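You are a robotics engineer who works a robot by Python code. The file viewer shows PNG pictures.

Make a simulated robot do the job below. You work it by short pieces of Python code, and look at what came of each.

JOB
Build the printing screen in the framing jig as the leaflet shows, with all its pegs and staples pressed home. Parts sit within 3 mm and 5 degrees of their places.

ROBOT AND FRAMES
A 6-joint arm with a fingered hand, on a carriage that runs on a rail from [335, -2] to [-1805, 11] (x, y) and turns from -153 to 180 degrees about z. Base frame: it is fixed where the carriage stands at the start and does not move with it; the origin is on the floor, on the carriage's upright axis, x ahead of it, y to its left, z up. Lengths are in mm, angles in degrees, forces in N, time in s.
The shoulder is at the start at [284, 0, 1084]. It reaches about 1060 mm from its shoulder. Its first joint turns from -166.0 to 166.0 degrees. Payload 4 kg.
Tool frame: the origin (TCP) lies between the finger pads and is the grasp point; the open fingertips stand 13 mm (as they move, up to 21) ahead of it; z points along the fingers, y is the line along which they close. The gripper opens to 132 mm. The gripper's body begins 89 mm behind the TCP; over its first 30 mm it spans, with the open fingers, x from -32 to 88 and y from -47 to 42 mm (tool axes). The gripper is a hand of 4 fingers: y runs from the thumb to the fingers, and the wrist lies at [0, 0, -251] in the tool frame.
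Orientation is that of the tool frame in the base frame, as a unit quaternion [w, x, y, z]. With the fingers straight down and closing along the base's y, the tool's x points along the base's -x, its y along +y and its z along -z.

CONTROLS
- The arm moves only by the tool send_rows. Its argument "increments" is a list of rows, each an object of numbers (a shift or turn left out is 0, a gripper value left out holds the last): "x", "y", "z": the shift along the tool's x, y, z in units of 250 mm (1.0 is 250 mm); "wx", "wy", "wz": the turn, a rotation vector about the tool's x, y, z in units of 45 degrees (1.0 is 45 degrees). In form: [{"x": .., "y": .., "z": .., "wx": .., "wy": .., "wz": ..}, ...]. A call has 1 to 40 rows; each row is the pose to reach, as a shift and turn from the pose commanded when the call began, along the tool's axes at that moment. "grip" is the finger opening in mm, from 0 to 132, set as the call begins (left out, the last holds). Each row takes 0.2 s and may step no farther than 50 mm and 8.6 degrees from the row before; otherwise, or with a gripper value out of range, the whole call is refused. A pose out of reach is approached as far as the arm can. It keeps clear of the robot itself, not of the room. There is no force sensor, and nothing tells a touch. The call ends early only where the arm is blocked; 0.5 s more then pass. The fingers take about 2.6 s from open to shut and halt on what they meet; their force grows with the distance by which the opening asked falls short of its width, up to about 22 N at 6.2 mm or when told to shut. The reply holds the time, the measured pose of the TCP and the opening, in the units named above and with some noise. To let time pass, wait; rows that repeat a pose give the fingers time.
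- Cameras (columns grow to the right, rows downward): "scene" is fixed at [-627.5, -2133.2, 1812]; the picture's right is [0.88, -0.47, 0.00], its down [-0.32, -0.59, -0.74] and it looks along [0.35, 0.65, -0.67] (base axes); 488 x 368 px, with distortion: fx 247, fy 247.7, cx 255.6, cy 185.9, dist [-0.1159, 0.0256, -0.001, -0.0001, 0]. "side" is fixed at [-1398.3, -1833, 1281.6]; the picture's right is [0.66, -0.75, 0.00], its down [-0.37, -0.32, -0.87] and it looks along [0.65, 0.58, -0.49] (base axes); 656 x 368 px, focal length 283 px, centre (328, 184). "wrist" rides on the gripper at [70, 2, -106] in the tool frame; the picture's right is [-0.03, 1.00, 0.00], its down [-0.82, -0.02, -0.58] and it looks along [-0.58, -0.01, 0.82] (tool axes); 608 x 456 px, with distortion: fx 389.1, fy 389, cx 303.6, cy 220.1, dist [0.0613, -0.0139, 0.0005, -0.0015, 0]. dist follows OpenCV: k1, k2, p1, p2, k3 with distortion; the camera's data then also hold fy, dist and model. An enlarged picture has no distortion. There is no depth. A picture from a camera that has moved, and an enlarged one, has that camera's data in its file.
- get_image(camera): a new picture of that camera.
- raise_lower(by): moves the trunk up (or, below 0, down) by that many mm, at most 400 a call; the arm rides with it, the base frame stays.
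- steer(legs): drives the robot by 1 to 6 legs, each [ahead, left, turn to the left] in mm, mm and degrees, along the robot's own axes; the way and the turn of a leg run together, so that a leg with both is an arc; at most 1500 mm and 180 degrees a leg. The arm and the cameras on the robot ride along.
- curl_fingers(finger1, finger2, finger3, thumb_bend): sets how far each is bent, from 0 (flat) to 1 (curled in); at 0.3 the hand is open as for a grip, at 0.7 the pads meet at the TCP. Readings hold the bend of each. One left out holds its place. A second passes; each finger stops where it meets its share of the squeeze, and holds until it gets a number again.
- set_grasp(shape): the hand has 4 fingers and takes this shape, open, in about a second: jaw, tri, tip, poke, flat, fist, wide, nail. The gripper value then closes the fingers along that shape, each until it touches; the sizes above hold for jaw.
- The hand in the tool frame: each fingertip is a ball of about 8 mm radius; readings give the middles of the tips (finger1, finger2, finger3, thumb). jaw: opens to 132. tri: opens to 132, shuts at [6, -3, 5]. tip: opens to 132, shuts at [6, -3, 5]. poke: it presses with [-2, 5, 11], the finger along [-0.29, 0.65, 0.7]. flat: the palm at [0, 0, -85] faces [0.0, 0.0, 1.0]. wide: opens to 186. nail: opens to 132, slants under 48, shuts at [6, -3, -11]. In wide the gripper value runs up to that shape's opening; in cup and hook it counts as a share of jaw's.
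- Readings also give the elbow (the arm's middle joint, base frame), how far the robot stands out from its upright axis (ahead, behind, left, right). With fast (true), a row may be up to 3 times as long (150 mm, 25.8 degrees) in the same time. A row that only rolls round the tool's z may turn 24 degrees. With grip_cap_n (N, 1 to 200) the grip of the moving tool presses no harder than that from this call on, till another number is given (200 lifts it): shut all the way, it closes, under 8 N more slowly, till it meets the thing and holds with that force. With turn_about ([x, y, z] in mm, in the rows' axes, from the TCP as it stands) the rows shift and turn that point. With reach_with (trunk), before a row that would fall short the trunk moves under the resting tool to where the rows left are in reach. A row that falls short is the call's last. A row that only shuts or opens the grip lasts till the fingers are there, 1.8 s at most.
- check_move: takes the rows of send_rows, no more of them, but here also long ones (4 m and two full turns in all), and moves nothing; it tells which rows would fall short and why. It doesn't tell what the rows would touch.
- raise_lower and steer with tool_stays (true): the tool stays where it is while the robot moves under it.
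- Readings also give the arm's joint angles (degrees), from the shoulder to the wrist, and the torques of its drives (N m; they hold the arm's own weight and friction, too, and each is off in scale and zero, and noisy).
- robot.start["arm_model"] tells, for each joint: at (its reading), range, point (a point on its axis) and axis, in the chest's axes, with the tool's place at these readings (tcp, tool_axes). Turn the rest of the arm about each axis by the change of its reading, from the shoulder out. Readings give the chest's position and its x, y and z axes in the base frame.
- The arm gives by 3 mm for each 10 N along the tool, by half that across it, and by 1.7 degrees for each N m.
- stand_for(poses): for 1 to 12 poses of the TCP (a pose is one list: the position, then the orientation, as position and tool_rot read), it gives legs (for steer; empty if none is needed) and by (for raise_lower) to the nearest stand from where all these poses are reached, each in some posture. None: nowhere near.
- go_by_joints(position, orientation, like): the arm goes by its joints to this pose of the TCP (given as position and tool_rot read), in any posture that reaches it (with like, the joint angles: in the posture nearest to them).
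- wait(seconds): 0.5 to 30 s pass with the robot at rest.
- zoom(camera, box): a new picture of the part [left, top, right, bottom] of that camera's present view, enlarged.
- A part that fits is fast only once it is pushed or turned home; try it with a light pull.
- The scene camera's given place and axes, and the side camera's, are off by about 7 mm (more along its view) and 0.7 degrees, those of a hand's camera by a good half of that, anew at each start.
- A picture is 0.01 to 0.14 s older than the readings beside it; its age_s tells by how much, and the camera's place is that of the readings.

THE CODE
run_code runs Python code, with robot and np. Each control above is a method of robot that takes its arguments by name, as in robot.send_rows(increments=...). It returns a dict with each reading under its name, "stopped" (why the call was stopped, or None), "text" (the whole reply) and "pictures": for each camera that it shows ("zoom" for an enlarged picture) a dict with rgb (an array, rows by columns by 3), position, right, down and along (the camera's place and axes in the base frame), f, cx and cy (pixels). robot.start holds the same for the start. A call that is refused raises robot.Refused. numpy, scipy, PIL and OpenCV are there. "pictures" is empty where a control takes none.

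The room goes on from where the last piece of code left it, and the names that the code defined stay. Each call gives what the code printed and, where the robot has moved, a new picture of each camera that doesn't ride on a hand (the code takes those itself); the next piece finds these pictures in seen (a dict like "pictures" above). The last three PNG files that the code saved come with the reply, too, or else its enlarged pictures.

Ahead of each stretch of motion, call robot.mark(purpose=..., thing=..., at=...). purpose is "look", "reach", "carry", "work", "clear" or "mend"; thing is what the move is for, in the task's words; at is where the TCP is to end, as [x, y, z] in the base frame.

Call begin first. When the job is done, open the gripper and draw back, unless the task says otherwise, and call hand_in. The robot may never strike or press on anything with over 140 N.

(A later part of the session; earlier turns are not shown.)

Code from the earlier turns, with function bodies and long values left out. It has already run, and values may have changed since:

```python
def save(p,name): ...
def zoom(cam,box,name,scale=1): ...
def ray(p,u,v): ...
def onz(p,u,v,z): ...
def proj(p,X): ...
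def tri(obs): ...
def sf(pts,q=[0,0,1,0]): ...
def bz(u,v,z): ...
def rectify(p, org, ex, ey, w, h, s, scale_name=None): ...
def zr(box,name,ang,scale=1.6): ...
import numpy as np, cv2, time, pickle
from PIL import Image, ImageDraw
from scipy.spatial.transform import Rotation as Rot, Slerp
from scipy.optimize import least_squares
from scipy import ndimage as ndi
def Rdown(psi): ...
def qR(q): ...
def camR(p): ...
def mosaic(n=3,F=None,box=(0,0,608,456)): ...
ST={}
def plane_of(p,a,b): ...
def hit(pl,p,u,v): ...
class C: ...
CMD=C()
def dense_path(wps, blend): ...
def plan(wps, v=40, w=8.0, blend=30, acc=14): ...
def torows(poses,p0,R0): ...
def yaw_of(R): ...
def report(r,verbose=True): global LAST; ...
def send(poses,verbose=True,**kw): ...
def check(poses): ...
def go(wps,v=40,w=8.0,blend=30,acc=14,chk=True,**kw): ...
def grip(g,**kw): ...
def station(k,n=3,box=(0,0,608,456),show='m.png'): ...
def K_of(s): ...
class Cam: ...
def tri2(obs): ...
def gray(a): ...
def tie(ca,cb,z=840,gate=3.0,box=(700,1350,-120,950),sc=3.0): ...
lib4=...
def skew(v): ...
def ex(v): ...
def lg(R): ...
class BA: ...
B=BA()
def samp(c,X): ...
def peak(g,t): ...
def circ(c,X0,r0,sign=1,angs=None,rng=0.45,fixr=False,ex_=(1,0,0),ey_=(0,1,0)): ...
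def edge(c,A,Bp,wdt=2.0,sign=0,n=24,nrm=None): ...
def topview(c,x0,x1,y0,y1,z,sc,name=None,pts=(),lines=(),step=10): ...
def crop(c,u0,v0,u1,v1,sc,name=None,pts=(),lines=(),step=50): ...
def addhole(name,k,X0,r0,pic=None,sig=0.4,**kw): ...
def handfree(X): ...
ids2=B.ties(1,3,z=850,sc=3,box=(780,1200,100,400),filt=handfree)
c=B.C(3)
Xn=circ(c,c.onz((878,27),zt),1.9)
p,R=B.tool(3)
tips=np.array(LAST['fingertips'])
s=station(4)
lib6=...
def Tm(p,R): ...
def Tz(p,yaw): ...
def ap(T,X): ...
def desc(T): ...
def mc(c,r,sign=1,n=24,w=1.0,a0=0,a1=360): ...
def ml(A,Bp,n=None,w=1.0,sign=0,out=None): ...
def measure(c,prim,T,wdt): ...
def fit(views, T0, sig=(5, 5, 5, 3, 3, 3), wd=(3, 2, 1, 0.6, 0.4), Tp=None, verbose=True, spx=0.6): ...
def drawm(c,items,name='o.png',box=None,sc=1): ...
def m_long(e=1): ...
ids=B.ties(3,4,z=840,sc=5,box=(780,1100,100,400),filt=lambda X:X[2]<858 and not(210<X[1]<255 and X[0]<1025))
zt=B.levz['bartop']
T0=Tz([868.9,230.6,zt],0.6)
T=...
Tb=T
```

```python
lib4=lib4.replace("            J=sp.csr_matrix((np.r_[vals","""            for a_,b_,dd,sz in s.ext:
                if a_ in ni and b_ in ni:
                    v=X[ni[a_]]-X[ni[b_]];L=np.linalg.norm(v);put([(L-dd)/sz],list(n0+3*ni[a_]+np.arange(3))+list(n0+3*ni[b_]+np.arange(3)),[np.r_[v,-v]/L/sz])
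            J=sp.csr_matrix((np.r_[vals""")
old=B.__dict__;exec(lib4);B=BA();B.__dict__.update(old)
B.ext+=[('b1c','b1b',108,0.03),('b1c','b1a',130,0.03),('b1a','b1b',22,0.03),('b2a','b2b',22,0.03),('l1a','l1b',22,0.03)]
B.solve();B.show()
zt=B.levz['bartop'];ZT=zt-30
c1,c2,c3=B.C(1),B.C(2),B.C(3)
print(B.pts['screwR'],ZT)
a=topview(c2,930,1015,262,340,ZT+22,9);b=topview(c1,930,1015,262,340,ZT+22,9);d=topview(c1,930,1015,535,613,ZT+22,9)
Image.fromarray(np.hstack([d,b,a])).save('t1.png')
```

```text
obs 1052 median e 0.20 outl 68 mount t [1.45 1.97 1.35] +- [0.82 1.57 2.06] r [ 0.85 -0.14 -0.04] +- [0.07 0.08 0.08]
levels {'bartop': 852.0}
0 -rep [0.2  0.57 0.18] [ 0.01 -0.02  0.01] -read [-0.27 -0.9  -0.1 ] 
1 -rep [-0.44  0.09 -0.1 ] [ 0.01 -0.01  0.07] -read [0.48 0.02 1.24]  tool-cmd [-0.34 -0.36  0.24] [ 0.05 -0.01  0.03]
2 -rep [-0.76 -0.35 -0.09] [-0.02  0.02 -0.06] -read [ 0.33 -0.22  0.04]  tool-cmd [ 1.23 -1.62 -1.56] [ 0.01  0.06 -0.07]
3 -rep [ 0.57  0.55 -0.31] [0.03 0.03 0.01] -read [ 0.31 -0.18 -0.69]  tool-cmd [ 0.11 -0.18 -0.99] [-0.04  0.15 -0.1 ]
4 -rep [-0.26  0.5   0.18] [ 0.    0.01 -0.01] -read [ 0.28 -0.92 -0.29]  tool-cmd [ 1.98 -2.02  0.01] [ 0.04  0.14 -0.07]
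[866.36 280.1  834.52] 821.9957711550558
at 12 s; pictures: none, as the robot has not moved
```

View /workdir/runs/start0/t1.png

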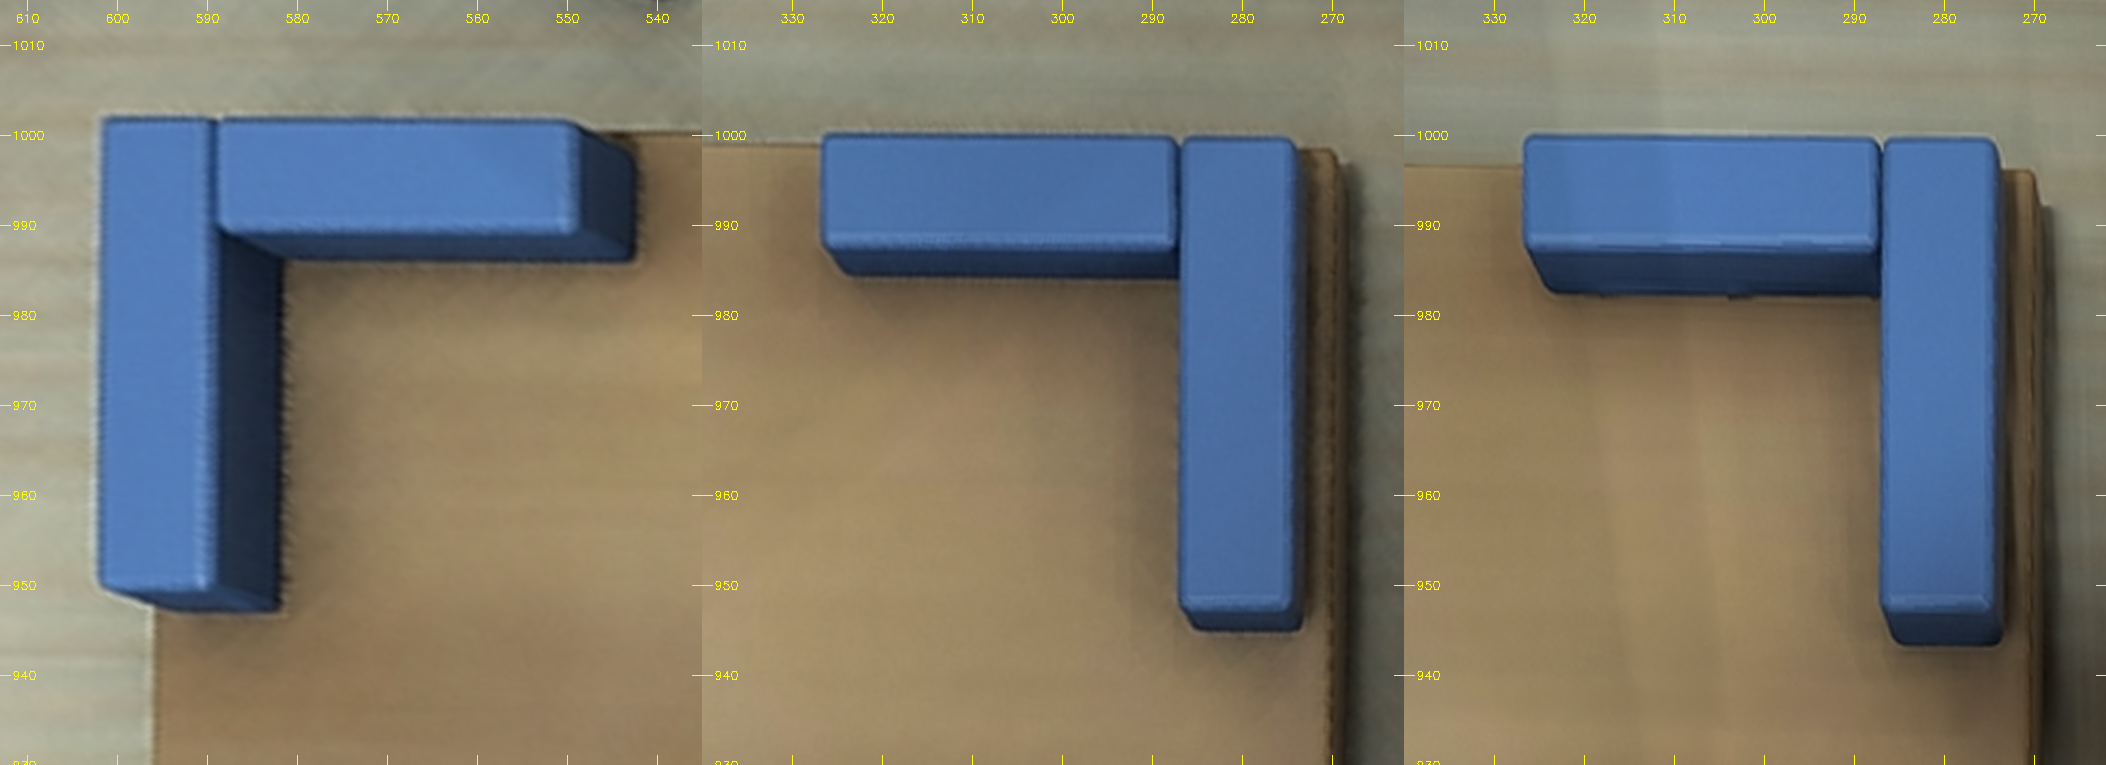

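```python
lib7='''
def sil(camL,A,Bp,n,z0,z1,rho=1.0,w=1.0,only=None):
    # silhouette of a rounded box side; camL = camera place in model frame; A,Bp 2D ends on the face; n outward 2D normal
    A=np.array(A,float);Bp=np.array(Bp,float);n=np.array(n,float)
    sees=(camL[:2]-A)@n>0;z=z0+rho if sees else z1-rho
    if only=='top' and sees: return None
    A3=np.r_[A-n*rho,z];B3=np.r_[Bp-n*rho,z];t=(B3-A3)/np.linalg.norm(B3-A3)
    m=np.cross(t,A3-camL);m/=np.linalg.norm(m)
    if m[:2]@n<0: m=-m
    return ml(A3+m*rho,B3+m*rho,w=w,out=m)
JX,JY=121.,151.
def m_jig(c,T,corners=((1,1),(1,-1),(-1,1),(-1,-1)),inner=True,screws=(-1,1)):
    camL=ap(np.linalg.inv(T),c.p);pr=[]
    for sx,sy in corners:
        S=np.array([sx,sy])
        L=[((JX-38,JY+12),(JX+10,JY+12),(0,1)),((JX+12,JY-38),(JX+12,JY+10),(1,0)),((JX-40,JY+2),(JX-40,JY+10),(-1,0)),((JX+2,JY-40),(JX+10,JY-40),(0,-1))]
        if inner: L+=[((JX-38,JY),(JX-10,JY),(0,-1)),((JX,JY-38),(JX,JY-10),(-1,0))]
        for A,Bp,n in L: pr.append(sil(camL,S*A,S*Bp,S*n,0,10))
    for sy in screws: pr.append(mc((0,sy*SCR[0],SCR[2]),SCR[1],sign=1))
    return pr
SCR=[158,4.45,0.3]
'''
exec(lib7)
TJ=Tz([867.2,438,ZT+12],-0.27)
for k,co in ((1,((1,1),(1,-1))),(2,((1,-1),)),(3,((1,-1),))):
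    T=fit([(B.C(k),m_jig(B.C(k),TJ,co,screws=(-1,) if k<3 else ()))],TJ,sig=(3,3,.3,.02,.02,1),verbose=2,wd=(1.5,1,.6,.4))
views=[(B.C(k),m_jig(B.C(k),TJ,co,screws=(-1,) if k<3 else ())) for k,co in ((1,((1,1),(1,-1))),(2,((1,-1),)),(3,((1,-1),)))]
TJ=fit(views,TJ,sig=(3,3,2,.02,.02,1),verbose=2,wd=(1.5,1,.6,.4))
a=drawm(views[0][0],[(TJ,views[0][1])],'o.png',box=(680,100,1400,900),sc=1.7)
```

```text
p [867.98 439.45 834.42] rpy [ 0.01 -0.   -0.37] | n 130 med px 0.64 inl 0.98 sd [0.12 0.12 0.19 0.02 0.02 0.04]
   per prim [(16, -0.7), (16, -0.6), (4, -0.7), (4, -0.3), (9, -0.0), (9, -0.7), (16, 0.1), (16, -0.6), (4, -1.2), (4, 1.1), (9, 1.3), (9, -1.0), (14, 0.2)]
p [866.05 438.11 834.4 ] rpy [-0.   -0.01  0.17] | n 82 med px 0.56 inl 1.00 sd [0.23 0.11 0.23 0.02 0.02 0.07]
   per prim [(16, 0.7), (16, -1.0), (4, -0.0), (4, 1.0), (9, 0.4), (9, 0.4), (24, 0.4)]
p [868.46 437.46 833.94] rpy [ 0.   0.  -0.4] | n 42 med px 0.18 inl 1.00 sd [0.61 0.37 0.26 0.02 0.02 0.19]
   per prim [(16, 0.0), (16, 0.1), (4, 0.1), None, None, (6, 0.7)]
p [867.38 438.66 834.83] rpy [ 0.02 -0.   -0.34] | n 272 med px 0.57 inl 0.93 sd [0.09 0.07 0.12 0.02 0.02 0.03]
   per prim [(16, -1.1), (16, -0.0), (4, 0.3), (4, 0.2), (9, 0.5), (9, 0.2), (16, 1.0), (16, -1.3), (4, -0.1), (4, -0.0), (9, -0.1), (9, -0.1), (24, 0.2), (16, 1.1), (16, -0.9), (4, -0.3), (4, 0.0), (9, -0.2), (9, -0.5), (19, -0.3), (16, -0.3), (16, 0.6), (4, -0.4), (4, -0.4), (9, 0.5), (6, 0.6)]
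at 12 s; pictures: o.png
```

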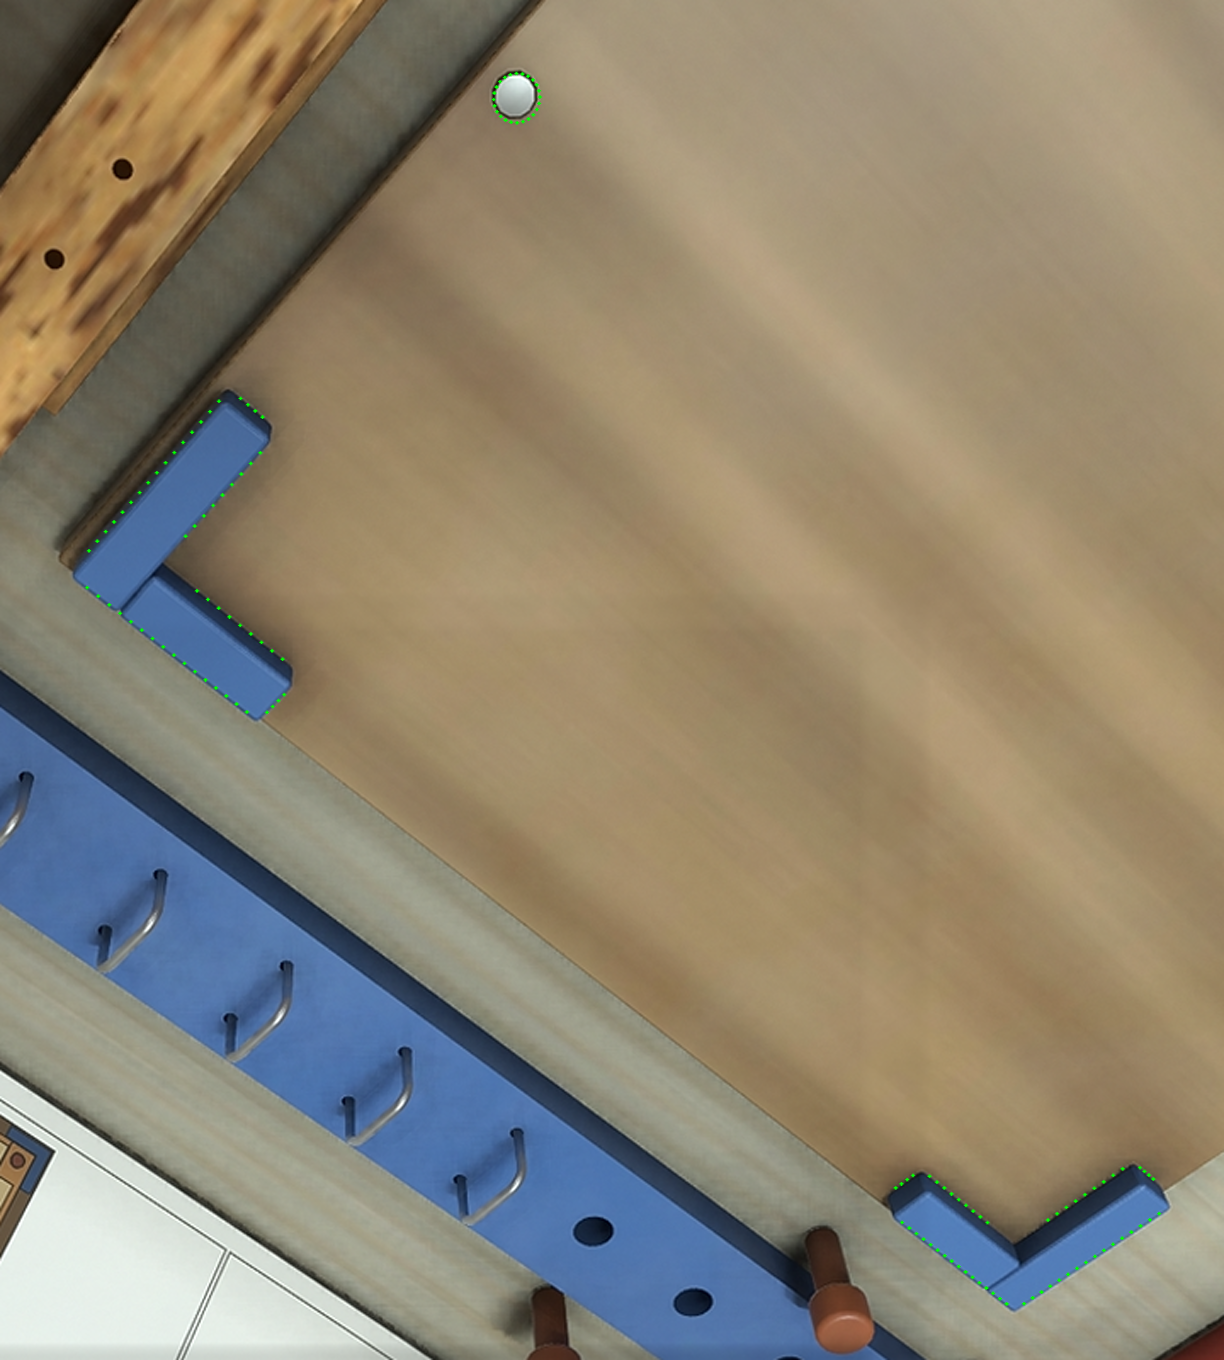

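```python
def toolT(k): return Tm(*B.tool(k))
inv=np.linalg.inv
Tb=fit([(B.C(4),m_long())],Tb,sig=(3,3,3,.3,.3,2))
HELD=inv(toolT(4))@Tb;print(desc(HELD))
G=TJ@Tz([105,0,30],90);G[2,3]=ZT+42
W=G@inv(HELD);print(desc(G),W[:3,3],yaw_of(W[:3,:3]))
ERR=np.array([0.9,-1.0,-0.6])
tp=W[:3,3]-ERR;psi=yaw_of(W[:3,:3])
robot.mark(purpose='carry',thing='first long frame bar',at=list(tp.round(1)))
r=go([(CMD.p+[0,0,75],CMD.R),([930,350,945],Rdown(55)),(tp+[0,0,70],Rdown(psi))],v=[22,35,30],blend=35)
s=station(5);B.add_station(5,s)
```

```text
p [869.96 229.64 851.75] rpy [ 0.28 -0.06  0.32] | n 208 med px 0.23 inl 0.95 sd [0.03 0.01 0.07 0.26 0.05 0.01]
p [ 0.73  0.67 -6.04] rpy [-179.76    0.2  -179.74]
p [972.37 438.02 864.  ] rpy [-0.   -0.02 89.66] [973.07 438.73 857.95] 89.91372884595593
t 15.5 cmd [972.2 439.7 928.6] yaw 89.91 | dp [-0.3  1.5  1.1] dr [ 0.32 -0.   -0.08] | w 24.5 stopped None chest [510.5, 194.8, 1083.5] 
   tips [[18.5, 20.7, 5.4], [-17.8, 20.6, 5.2], [-17.9, -18.4, 3.4], [17.9, -17.8, 5.4]] 
   q [15.3, 29.3, 0.0, 109.1, 0.3, 41.5, -152.0] tau [-0.97, -20.99, -0.04, -7.41, -0.1, 0.08, 0.02]
cam in cmd tool [  71.93    1.06 -106.45] [ 0.01 -0.3   0.13]
at 15 s; pictures: scene, side, m.png
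```

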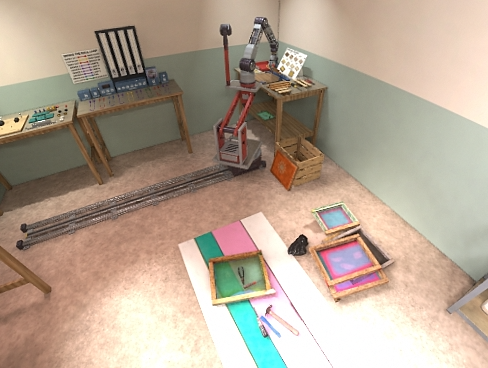

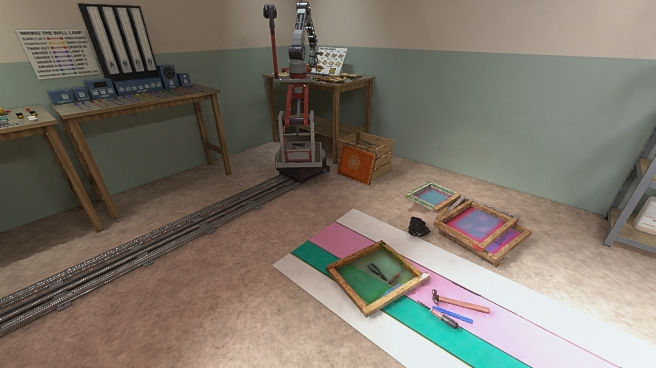

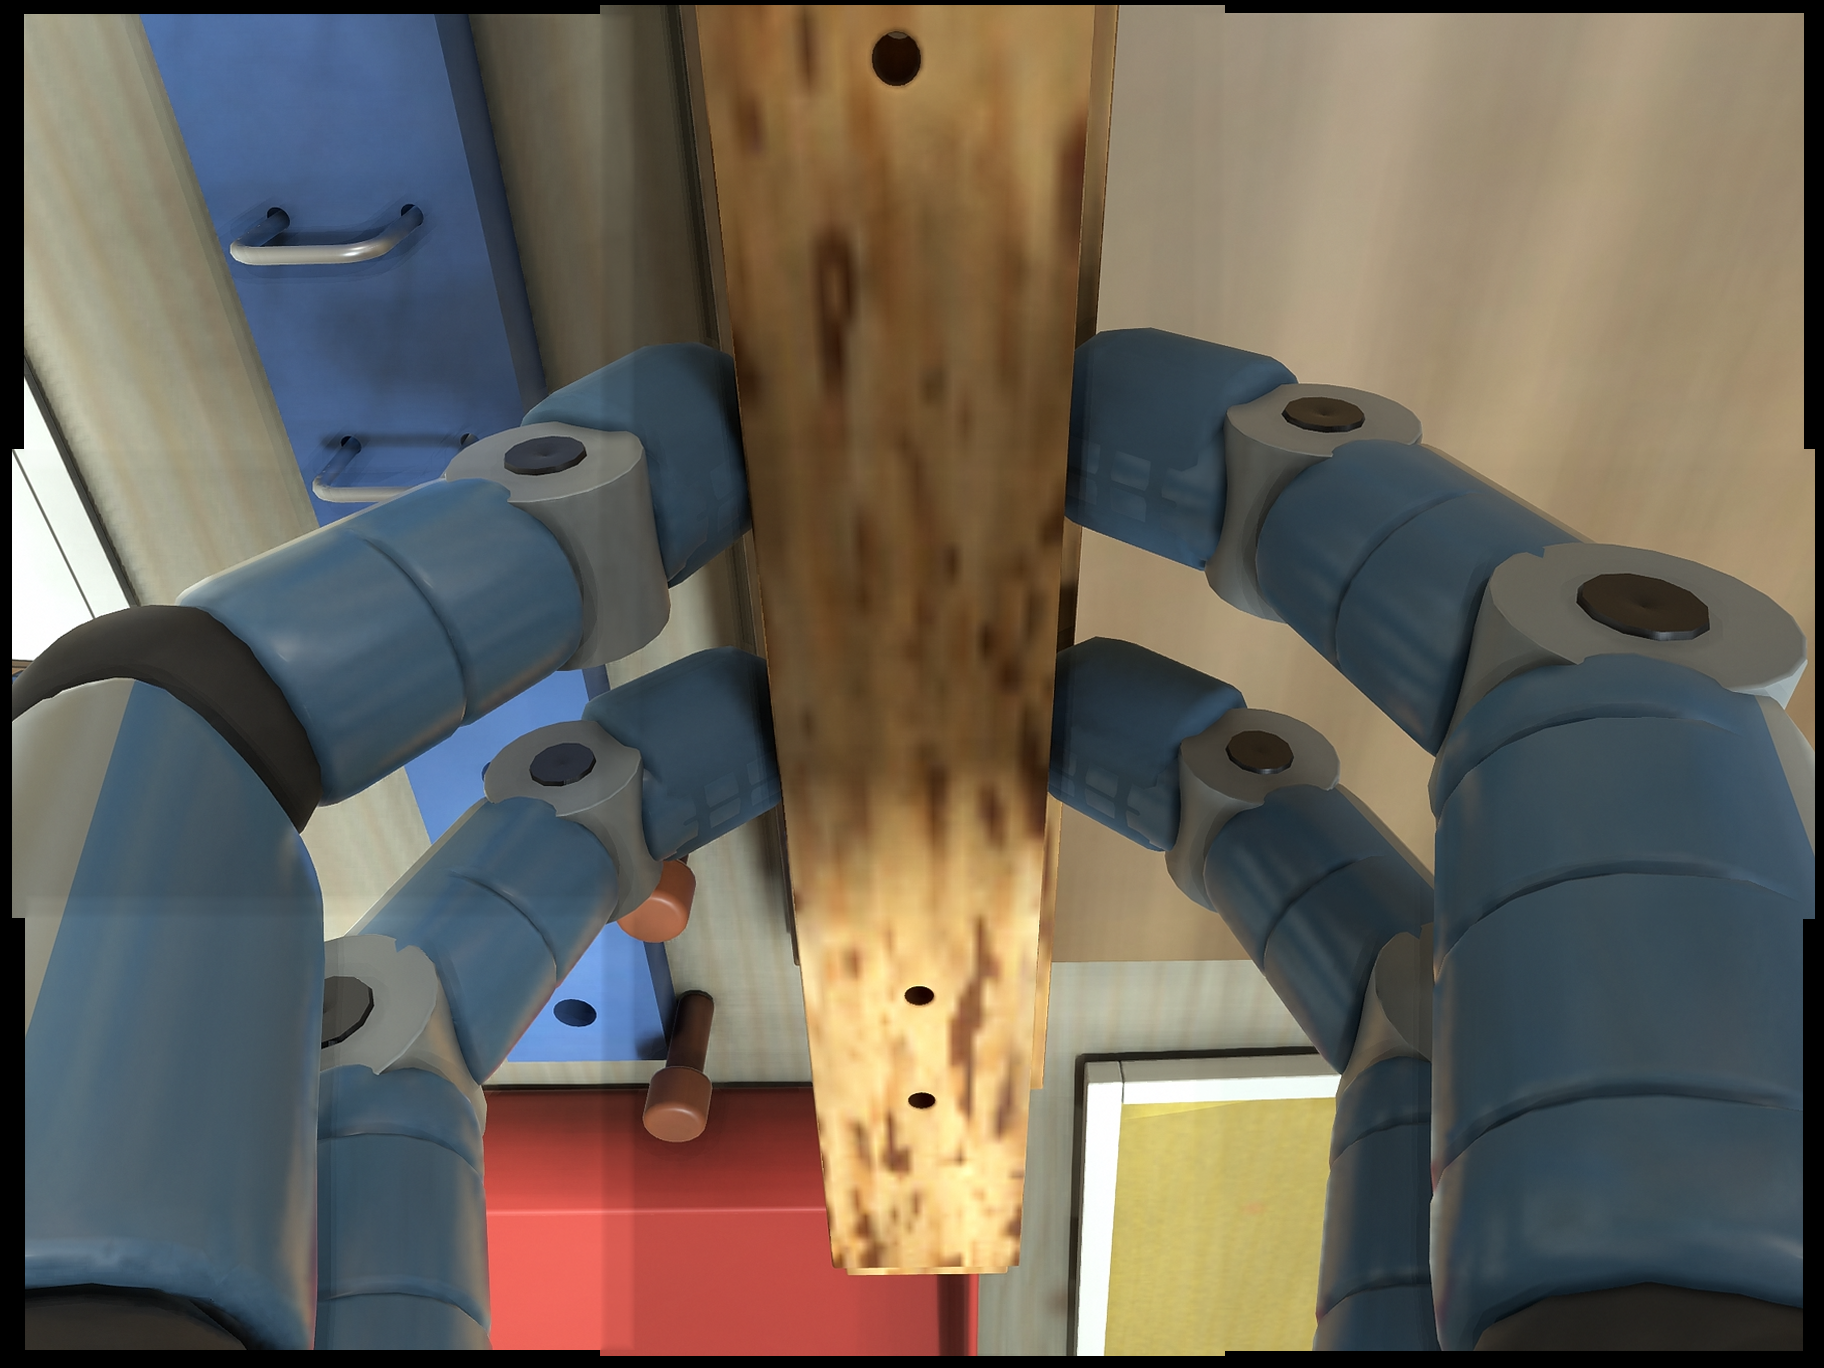

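```python
c1,c2,c3,c5=B.C(1),B.C(2),B.C(3),B.C(5)
zb=ZT+12;Ji=inv(TJ)
def jl(c,A,Bp,z,**kw):
    a,b_,e=edge(c,ap(TJ,list(A)+[0])*[1,1,0]+[0,0,z],ap(TJ,list(Bp)+[0])*[1,1,0]+[0,0,z],**kw);return ap(Ji,a)[:2],ap(Ji,b_)[:2],round(e,2)
print('far edge',jl(c1,(136,-100),(136,100),zb),jl(c2,(136,-100),(136,15),zb))
print('left edge',jl(c1,(-40,166),(70,166),zb)[:3],jl(c5,(35,166),(70,166),zb,n=12))
print('right edge top',jl(c2,(-25,-166),(70,-166),zb,wdt=1.5),jl(c3,(-30,-166),(-5,-166),zb,n=8,wdt=1.5))
print('right edge bottom',jl(c2,(-25,-166),(70,-166),ZT,wdt=1.5),jl(c1,(-25,-166),(70,-166),ZT,wdt=1.5))
ph={'h1':(1028,824),'h2':(1087,865),'h3':(1142,905),'h4':(1195,943)}
for n,uv in ph.items(): print(n,circ(c1,c1.onz(uv,ZT+18),5))
X,e=tri2([(c1,(1195,943)),(c5,(575,1012))]);print(X,e)
for n,(u1,u2) in {'holder bottom':((592,429),(945,718)),'holder top':((585,444),(945,745)),'holder top far':((522,521),(946,844))}.items(): print(n,tri2([(c1,u1),(c2,u2)]))
a=topview(c1,1020,1130,225,660,ZT+18,4.4,step=20);b=topview(c2,1020,1130,225,660,ZT+18,4.4,step=20);d=topview(c5,1020,1130,225,660,ZT+18,4.4,step=20)
Image.fromarray(np.vstack([a,b,d])).save('t1.png')
```

```text
far edge (array([ 136.95, -100.  ]), array([137.07, 100.  ]), 0.02) (array([ 136.85, -100.  ]), array([136.93,  15.  ]), 0.06)
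left edge (array([-40.  , 167.43]), array([ 70.  , 167.52]), 0.68) (array([ 35.  , 166.09]), array([ 70.  , 165.98]), 0.02)
right edge top (array([ -25.  , -166.31]), array([  70.  , -166.34]), 0.01) (array([ -30.  , -165.66]), array([  -5. , -166.9]), 0.14)
right edge bottom (array([ -25. , -164.8]), array([  70.  , -164.83]), 0.01) (array([ -25.  , -164.74]), array([  70.  , -164.77]), 0.01)
h1 (array([1061.31,  495.92,  840.  ]), np.float64(5.4370709953415), 0.03319322344728226)
h2 (array([1061.56,  535.68,  840.  ]), np.float64(5.453692819314442), 0.04097882976244094)
h3 (array([1061.93,  575.55,  840.  ]), np.float64(5.4729596832178595), 0.030161881303676807)
h4 (array([1062.32,  615.49,  840.  ]), np.float64(5.453379864559757), 0.03492315499716403)
[1068.76  625.73  829.65] [0.4683746582222322, 0.9489199341984109]
holder bottom (array([1039.6 ,  238.26,  821.99]), [0.34348243093706304, 0.3759333245522226])
holder top (array([1037.24,  238.17,  839.6 ]), [0.39123400884638476, 0.43174976277721083])
holder top far (array([1082.24,  237.88,  837.75]), [0.1725178426947693, 0.18685056265652947])
at 15 s; pictures: t1.png
```

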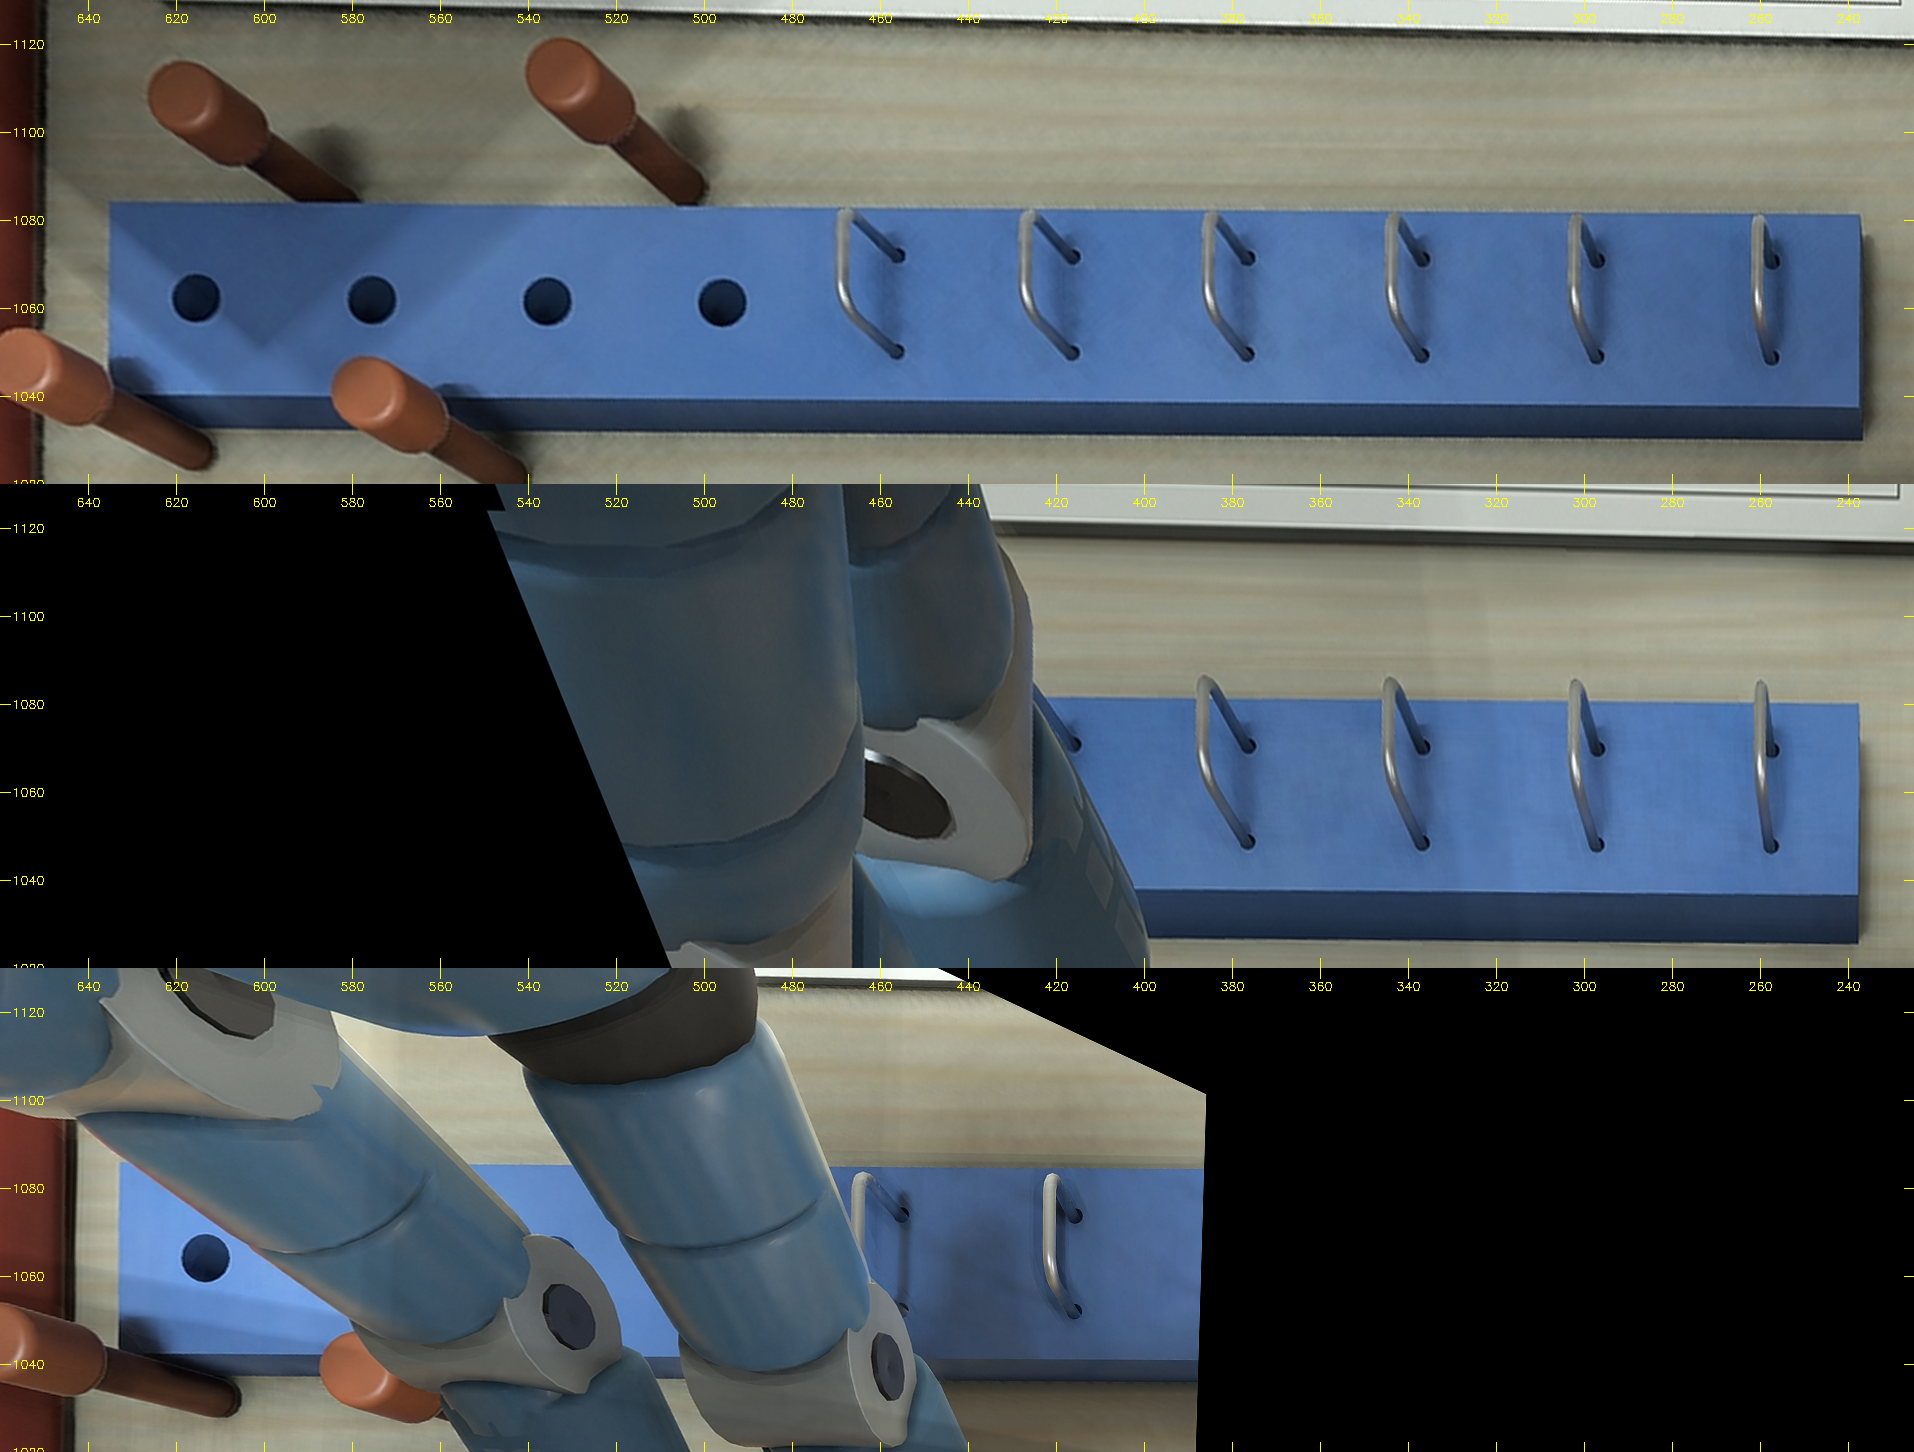

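```python
lib4=lib4.replace("s.ext=[]","s.ext=[];s.obj={};s.eo={};s.par={}")
lib4=lib4.replace("N=n0+3*len(names)+len(gs)\n","N=n0+3*len(names)+len(gs)\n        obi={o:N+6*i for i,o in enumerate(s.obj)};N+=6*len(obi);pai={o:N+i for i,o in enumerate(s.par)};N+=len(pai)\n")
lib4=lib4.replace("            J=sp.csr_matrix((np.r_[vals","""            s.eres={}
            for key,Ms in s.eo.items():
                on,k=key[:2];T=s.obj[on]['T'];c=s.cam[k];rr=[]
                for m in Ms:
                    if len(m['X'])==0: rr.append(np.zeros(0));continue
                    Xm=m['X']+sum([np.array(v)*s.par[pn][0] for pn,v in m['par']],np.zeros(3))
                    Xw=ap(T,Xm);D_=Xw-c['p'];Y_=D_@c['R'];r_=((Y_[:,:2]/Y_[:,2:]-m['u'])*m['n']).sum(1)*m['f']/0.6;rr.append(r_*0.6)
                    w_=m['w']*0.5/np.sqrt(1+(r_/cs)**2)**(1.5 if itn>=it-4 else 1)
                    a_=np.c_[m['n']/Y_[:,2:],-(m['n']*Y_[:,:2]).sum(1)/Y_[:,2]**2]*(m['f']/0.6*w_)[:,None];g_=a_@c['R'].T
                    Jm=np.c_[-g_,np.cross(g_,D_),g_,np.cross(Xw-T[:3,3],g_)];cc=list(range(ki[k],ki[k]+6))+list(range(obi[on],obi[on]+6))
                    for pn,v in m['par']: Jm=np.c_[Jm,(g_*(np.array(v)@T[:3,:3].T)).sum(1)];cc.append(pai[pn])
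                    R_.extend(np.repeat(np.arange(len(res),len(res)+len(r_)),len(cc)));C_.extend(cc*len(r_));V_.extend(Jm.ravel());res.extend(r_*w_)
                s.eres[key]=rr
            for on,o in s.obj.items():
                zz=o['T'][:3,2];sl=np.radians(o.get('sl',0.02));put([-zz[1]/sl,zz[0]/sl],[obi[on]+3,obi[on]+4],np.eye(2)/sl)
                if o.get('lev'):
                    g,dz,sz=o['lev'];put([(o['T'][2,3]-s.levz[g]-dz)/sz],[obi[on]+2,gi[g]],[[1/sz,-1/sz]])
            for pn,(v,sg_) in s.par.items(): put([v/sg_],[pai[pn]],[[1/sg_]])
            J=sp.csr_matrix((np.r_[vals""")
lib4=lib4.replace("            for g in gs: s.levz[g]+=d[gi[g]]\n","""            for g in gs: s.levz[g]+=d[gi[g]]
            for on,o in s.obj.items(): o['T']=Tm(o['T'][:3,3]+d[obi[on]:obi[on]+3],ex(d[obi[on]+3:obi[on]+6])@o['T'][:3,:3])
            for pn in s.par: s.par[pn][0]+=d[pai[pn]]
""")
lib4=lib4.replace("            if bad: print('bad',bad)\n","""            if bad: print('bad',bad)
            print('par',{k:round(float(v[0]),2) for k,v in s.par.items()})
""")
lib4+='''
    def see(s,on,k,prims,wdt=1.0,pic=None,tag=0):
        c=s.C(k,pic);Ms=[]
        for p in prims:
            par=p.get('par',[]);dX=sum([np.array(v)*s.par[pn][0] for pn,v in par],np.zeros(3))
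            m=measure(c,dict(p,X=p['X']+dX),s.obj[on]['T'],wdt);ok=m['ok']
            m['X']=p['X'][ok];m['u']=(m['u']-[c.cx,c.cy])/c.f;m['f']=c.f;m['par']=[(pn,np.array(v) if np.ndim(v)==1 else np.array(v)[ok]) for pn,v in par];Ms.append(m)
        s.eo[(on,k,tag)]=Ms
    def eshow(s,ks=None):
        for key,rr in s.eres.items():
            if ks is None or key[1] in ks: print(key,[(len(r),round(float(np.median(r)),1)) if len(r) else None for r in rr])
'''
lib6=lib6.replace("return dict(X=prim['X'][ok],","return dict(ok=ok,X=prim['X'][ok],");exec(lib6)
old=B.__dict__;exec(lib4);B=BA();B.__dict__.update(old)
lib7b='''
def wp(p,*par): p['par']=list(par);return p
def m_jig(c,T,corners=((1,1),(1,-1),(-1,1),(-1,-1)),inner=True,screws=(-1,1),board=True):
    camL=ap(np.linalg.inv(T),c.p);pr=[]
    for sx,sy in corners:
        S=np.array([sx,sy])
        L=[((JX-38,JY+12),(JX+10,JY+12),(0,1)),((JX+12,JY-38),(JX+12,JY+10),(1,0)),((JX-40,JY+2),(JX-40,JY+10),(-1,0)),((JX+2,JY-40),(JX+10,JY-40),(0,-1))]
        if inner: L+=[((JX-38,JY),(JX-10,JY),(0,-1)),((JX,JY-38),(JX,JY-10),(-1,0))]
        for A,Bp,n in L: pr.append(wp(sil(camL,S*A,S*Bp,S*n,0,10),('jc',(sx,sy,0))))
    for sy in screws: pr.append(wp(mc((0,sy*SCR[0],SCR[2]),SCR[1],sign=1),('scr',(0,sy,0))))
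    if board:
        for s_ in (1,-1):
            pr.append(wp(ml((s_*137,-105,0),(s_*137,105,0),w=.7),('bx',(s_,0,0))));pr.append(wp(ml((-75,s_*167,0),(75,s_*167,0),w=.7),('by',(0,s_,0))))
    return pr
def m_holder():
    pr=[mc((0,y,0),5.45) for y in (60,100,140,180)]
    pr+=[wp(ml((s_*22,-198,0),(s_*22,198,0)),('hw',(s_,0,0))) for s_ in (1,-1)]+[wp(ml((-20,s_*200,0),(20,s_*200,0)),('hl',(0,s_,0))) for s_ in (1,-1)]
    return pr
def handmask(c,k,held=None,grow=0):
    # crude mask of the fingers and a held outline, from the station's fingertip readings
    p,R=B.tool(k);H,W=c.rgb.shape[:2];m=np.zeros((H,W),np.uint8)
    for t in np.array(ST[k]['read']['fingertips']):
        s_=np.sign(t[1]);x0=np.sign(t[0])*18
        chain=[t,np.array([(2*t[0]+x0)/3,t[1]+s_*np.interp(abs(t[1]),[8,27,74],[18,15,1]),-15]),np.array([x0,s_*np.interp(abs(t[1]),[8,27,74],[42,52,64]),-46]),np.array([x0,s_*30,-90])]
        for a,b_ in zip(chain[:-1],chain[1:]):
            for f_ in np.linspace(0,1,8):
                X=p+R@(a+(b_-a)*f_);z=(X-c.p)@c.R[:,2]
                if z>15: u=c.proj(X)[0];cv2.circle(m,(int(u[0]),int(u[1])),int((13.5+grow)*c.f/z*np.sqrt(1+((u-[c.cx,c.cy])**2).sum()/c.f**2)),1,-1)
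    for T,(lo,hi) in (held or []):
        g=np.array([[x,y,z] for x in np.linspace(lo[0],hi[0],15) for y in np.linspace(lo[1],hi[1],15) for z in (lo[2],hi[2])]);X=ap(T,g);X=X[(X-c.p)@c.R[:,2]>15]
        if len(X)>2: cv2.fillConvexPoly(m,cv2.convexHull(np.clip(c.proj(X),-2e4,2e4).astype(np.int32)),1)
    return m
def vis(c,T,prims,mask):
    out=[];H,W=mask.shape
    for p in prims:
        X=ap(T,p['X']);u=c.proj(X);ok=((X-c.p)@c.R[:,2]>15)&(u[:,0]>0)&(u[:,0]<W-1)&(u[:,1]>0)&(u[:,1]<H-1)
        ok[ok]=mask[u[ok,1].astype(int),u[ok,0].astype(int)]==0
        if ok.sum()>=2:
            q=dict(p,X=p['X'][ok],t=p['t'][ok],out=None if p['out'] is None else p['out'][ok])
            if 'par' in p: q['par']=[(pn,v if np.ndim(v)==1 else np.array(v)[ok]) for pn,v in p['par']]
            out.append(q)
    return out
BOXL=((-151,-16,-31),(151,22.5,1))
'''
exec(lib7b)
ST[1]['read']['fingertips']=robot.start['fingertips']
B.par=dict(jc=[0,.5],scr=[0,1.],bx=[0,1.],by=[0,1.],hw=[0,.5],hl=[0,.5])
B.obj['jig']=dict(T=TJ.copy(),lev=('bartop',-18,0.5));B.obj['holder']=dict(T=Tz([1061.6,437.1,ZT+16],-0.45),lev=('bartop',-14,1.0))
B.obj['L1@0']=dict(T=Tz([869.3,230.55,zt],0.57),lev=('bartop',0,0.05))
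HB={4:[(toolT(4)@HELD,BOXL)],5:[(toolT(5)@HELD,BOXL)]}
def look(k,wdt,objs=('jig','holder'),draw=None,**kw):
    c=B.C(k);mk=handmask(c,k,HB.get(k));items=[]
    for on in objs:
        T=B.obj[on]['T'];pr=m_jig(c,T,**kw) if on=='jig' else m_holder() if on=='holder' else MOD[on[0]]()
        pr=vis(c,T,pr,mk);B.see(on,k,pr,wdt);items.append((T,pr))
    if draw: drawm(c,items,draw)
MOD=dict(L=m_long)
for wdt in (1.5,0.7):
    for k in (1,2,3): look(k,wdt,('jig','holder','L1@0'))
    look(4,wdt)
    B.solve(it=8,verbose=wdt<1)
for wdt in (4,2,0.7):
    look(5,wdt,draw='o.png');B.solve(it=8,verbose=wdt<1)
B.show();B.eshow()
for o in B.obj: print(o,desc(B.obj[o]['T']))
```

```text
obs 1052 median e 0.22 outl 64 mount t [1.14 2.22 1.53] +- [0.73 1.54 2.05] r [ 0.89 -0.16 -0.03] +- [0.05 0.06 0.08]
levels {'bartop': 851.95}
par {'jc': 0.32, 'scr': 1.02, 'bx': -0.15, 'by': -0.23, 'hw': -0.01, 'hl': 0.14}
obs 1052 median e 0.22 outl 64 mount t [1.83 2.56 1.77] +- [0.45 1.47 2.03] r [ 0.86 -0.15 -0.02] +- [0.04 0.06 0.07]
levels {'bartop': 852.1}
par {'jc': 0.33, 'scr': 1.04, 'bx': -0.15, 'by': -0.22, 'hw': 0.0, 'hl': 0.25}
0 -rep [0.15 0.6  0.21] [ 0.01 -0.02  0.02] -read [-0.31 -0.86 -0.07] 
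1 -rep [-0.08  0.   -0.06] [-0.03 -0.02  0.07] -read [ 0.87 -0.13  1.27]  tool-cmd [ 0.05 -0.52  0.27] [ 0.01 -0.02  0.03]
2 -rep [-0.85 -0.24 -0.02] [-0.03  0.   -0.06] -read [ 0.27 -0.14  0.14]  tool-cmd [ 1.17 -1.54 -1.46] [-0.01  0.04 -0.07]
3 -rep [ 0.58  0.57 -0.05] [0.05 0.05 0.  ] -read [ 0.28 -0.13 -0.45]  tool-cmd [ 0.08 -0.13 -0.75] [-0.02  0.17 -0.1 ]
4 -rep [-0.29  0.45  0.05] [-0.   -0.    0.01] -read [ 0.27 -0.94 -0.41]  tool-cmd [ 1.97 -2.04 -0.11] [ 0.04  0.14 -0.04]
5 -rep [-0.54  1.17 -0.06] [ 0.02  0.03 -0.02] -read [ 0.31 -1.94 -0.58]  tool-cmd [ 0.04 -0.47  0.57] [ 0.32  0.03 -0.15]
('jig', 1, 0) [(16, -0.4), (16, -1.2), (4, -0.1), (4, -0.5), (9, -0.3), (9, -0.1), (16, 1.0), (16, -1.1), (4, -0.6), (4, 0.0), (9, 0.0), (9, -0.5), (24, 0.0), (70, -0.1), (8, -0.6), (39, 0.0), (42, 0.1)]
('holder', 1, 0) [(24, -0.0), (24, -0.1), (24, -0.1), (24, -0.1), (132, -0.0), (128, 0.0), (13, -0.1), (13, 0.0)]
('L1@0', 1, 0) [(24, -0.0), (24, -0.1), (41, -0.5), (50, -0.1), (8, 0.9), (9, 0.4)]
('jig', 2, 0) [(16, 1.3), (16, -0.9), (4, -0.6), (4, 0.0), (9, -0.1), (9, -0.6), (24, 0.2), (18, 0.4), (37, 0.0)]
('holder', 2, 0) [(58, 0.1), (50, -0.0), (13, 0.2)]
('L1@0', 2, 0) [(24, -0.0), (24, -0.1), (54, 0.1), (53, -0.2), (9, 0.6), (9, 0.4)]
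('jig', 3, 0) [(13, -0.2), (10, -0.1), (4, 0.3), (13, -0.6)]
('holder', 3, 0) [(24, 0.1), (26, -0.1), (13, -0.1)]
('L1@0', 3, 0) [(20, 0.3), (24, 0.1), (24, 0.1), (58, 0.3), (58, -0.2), (9, 1.4), (9, 0.2)]
('jig', 4, 0) [(16, -0.1), (3, -0.2), (10, 0.2)]
('holder', 4, 0) [(10, 0.1)]
('jig', 5, 0) [(7, -0.5)]
('holder', 5, 0) [(25, -0.0), (30, 0.0), (7, 0.2)]
jig p [868.08 439.5  834.54] rpy [-0.   -0.   -0.36]
holder p [1063.29  438.25  837.21] rpy [ 0.01  0.   -0.41]
L1@0 p [869.77 230.93 852.05] rpy [0.   0.01 0.53]
at 15 s; pictures: o.png
```

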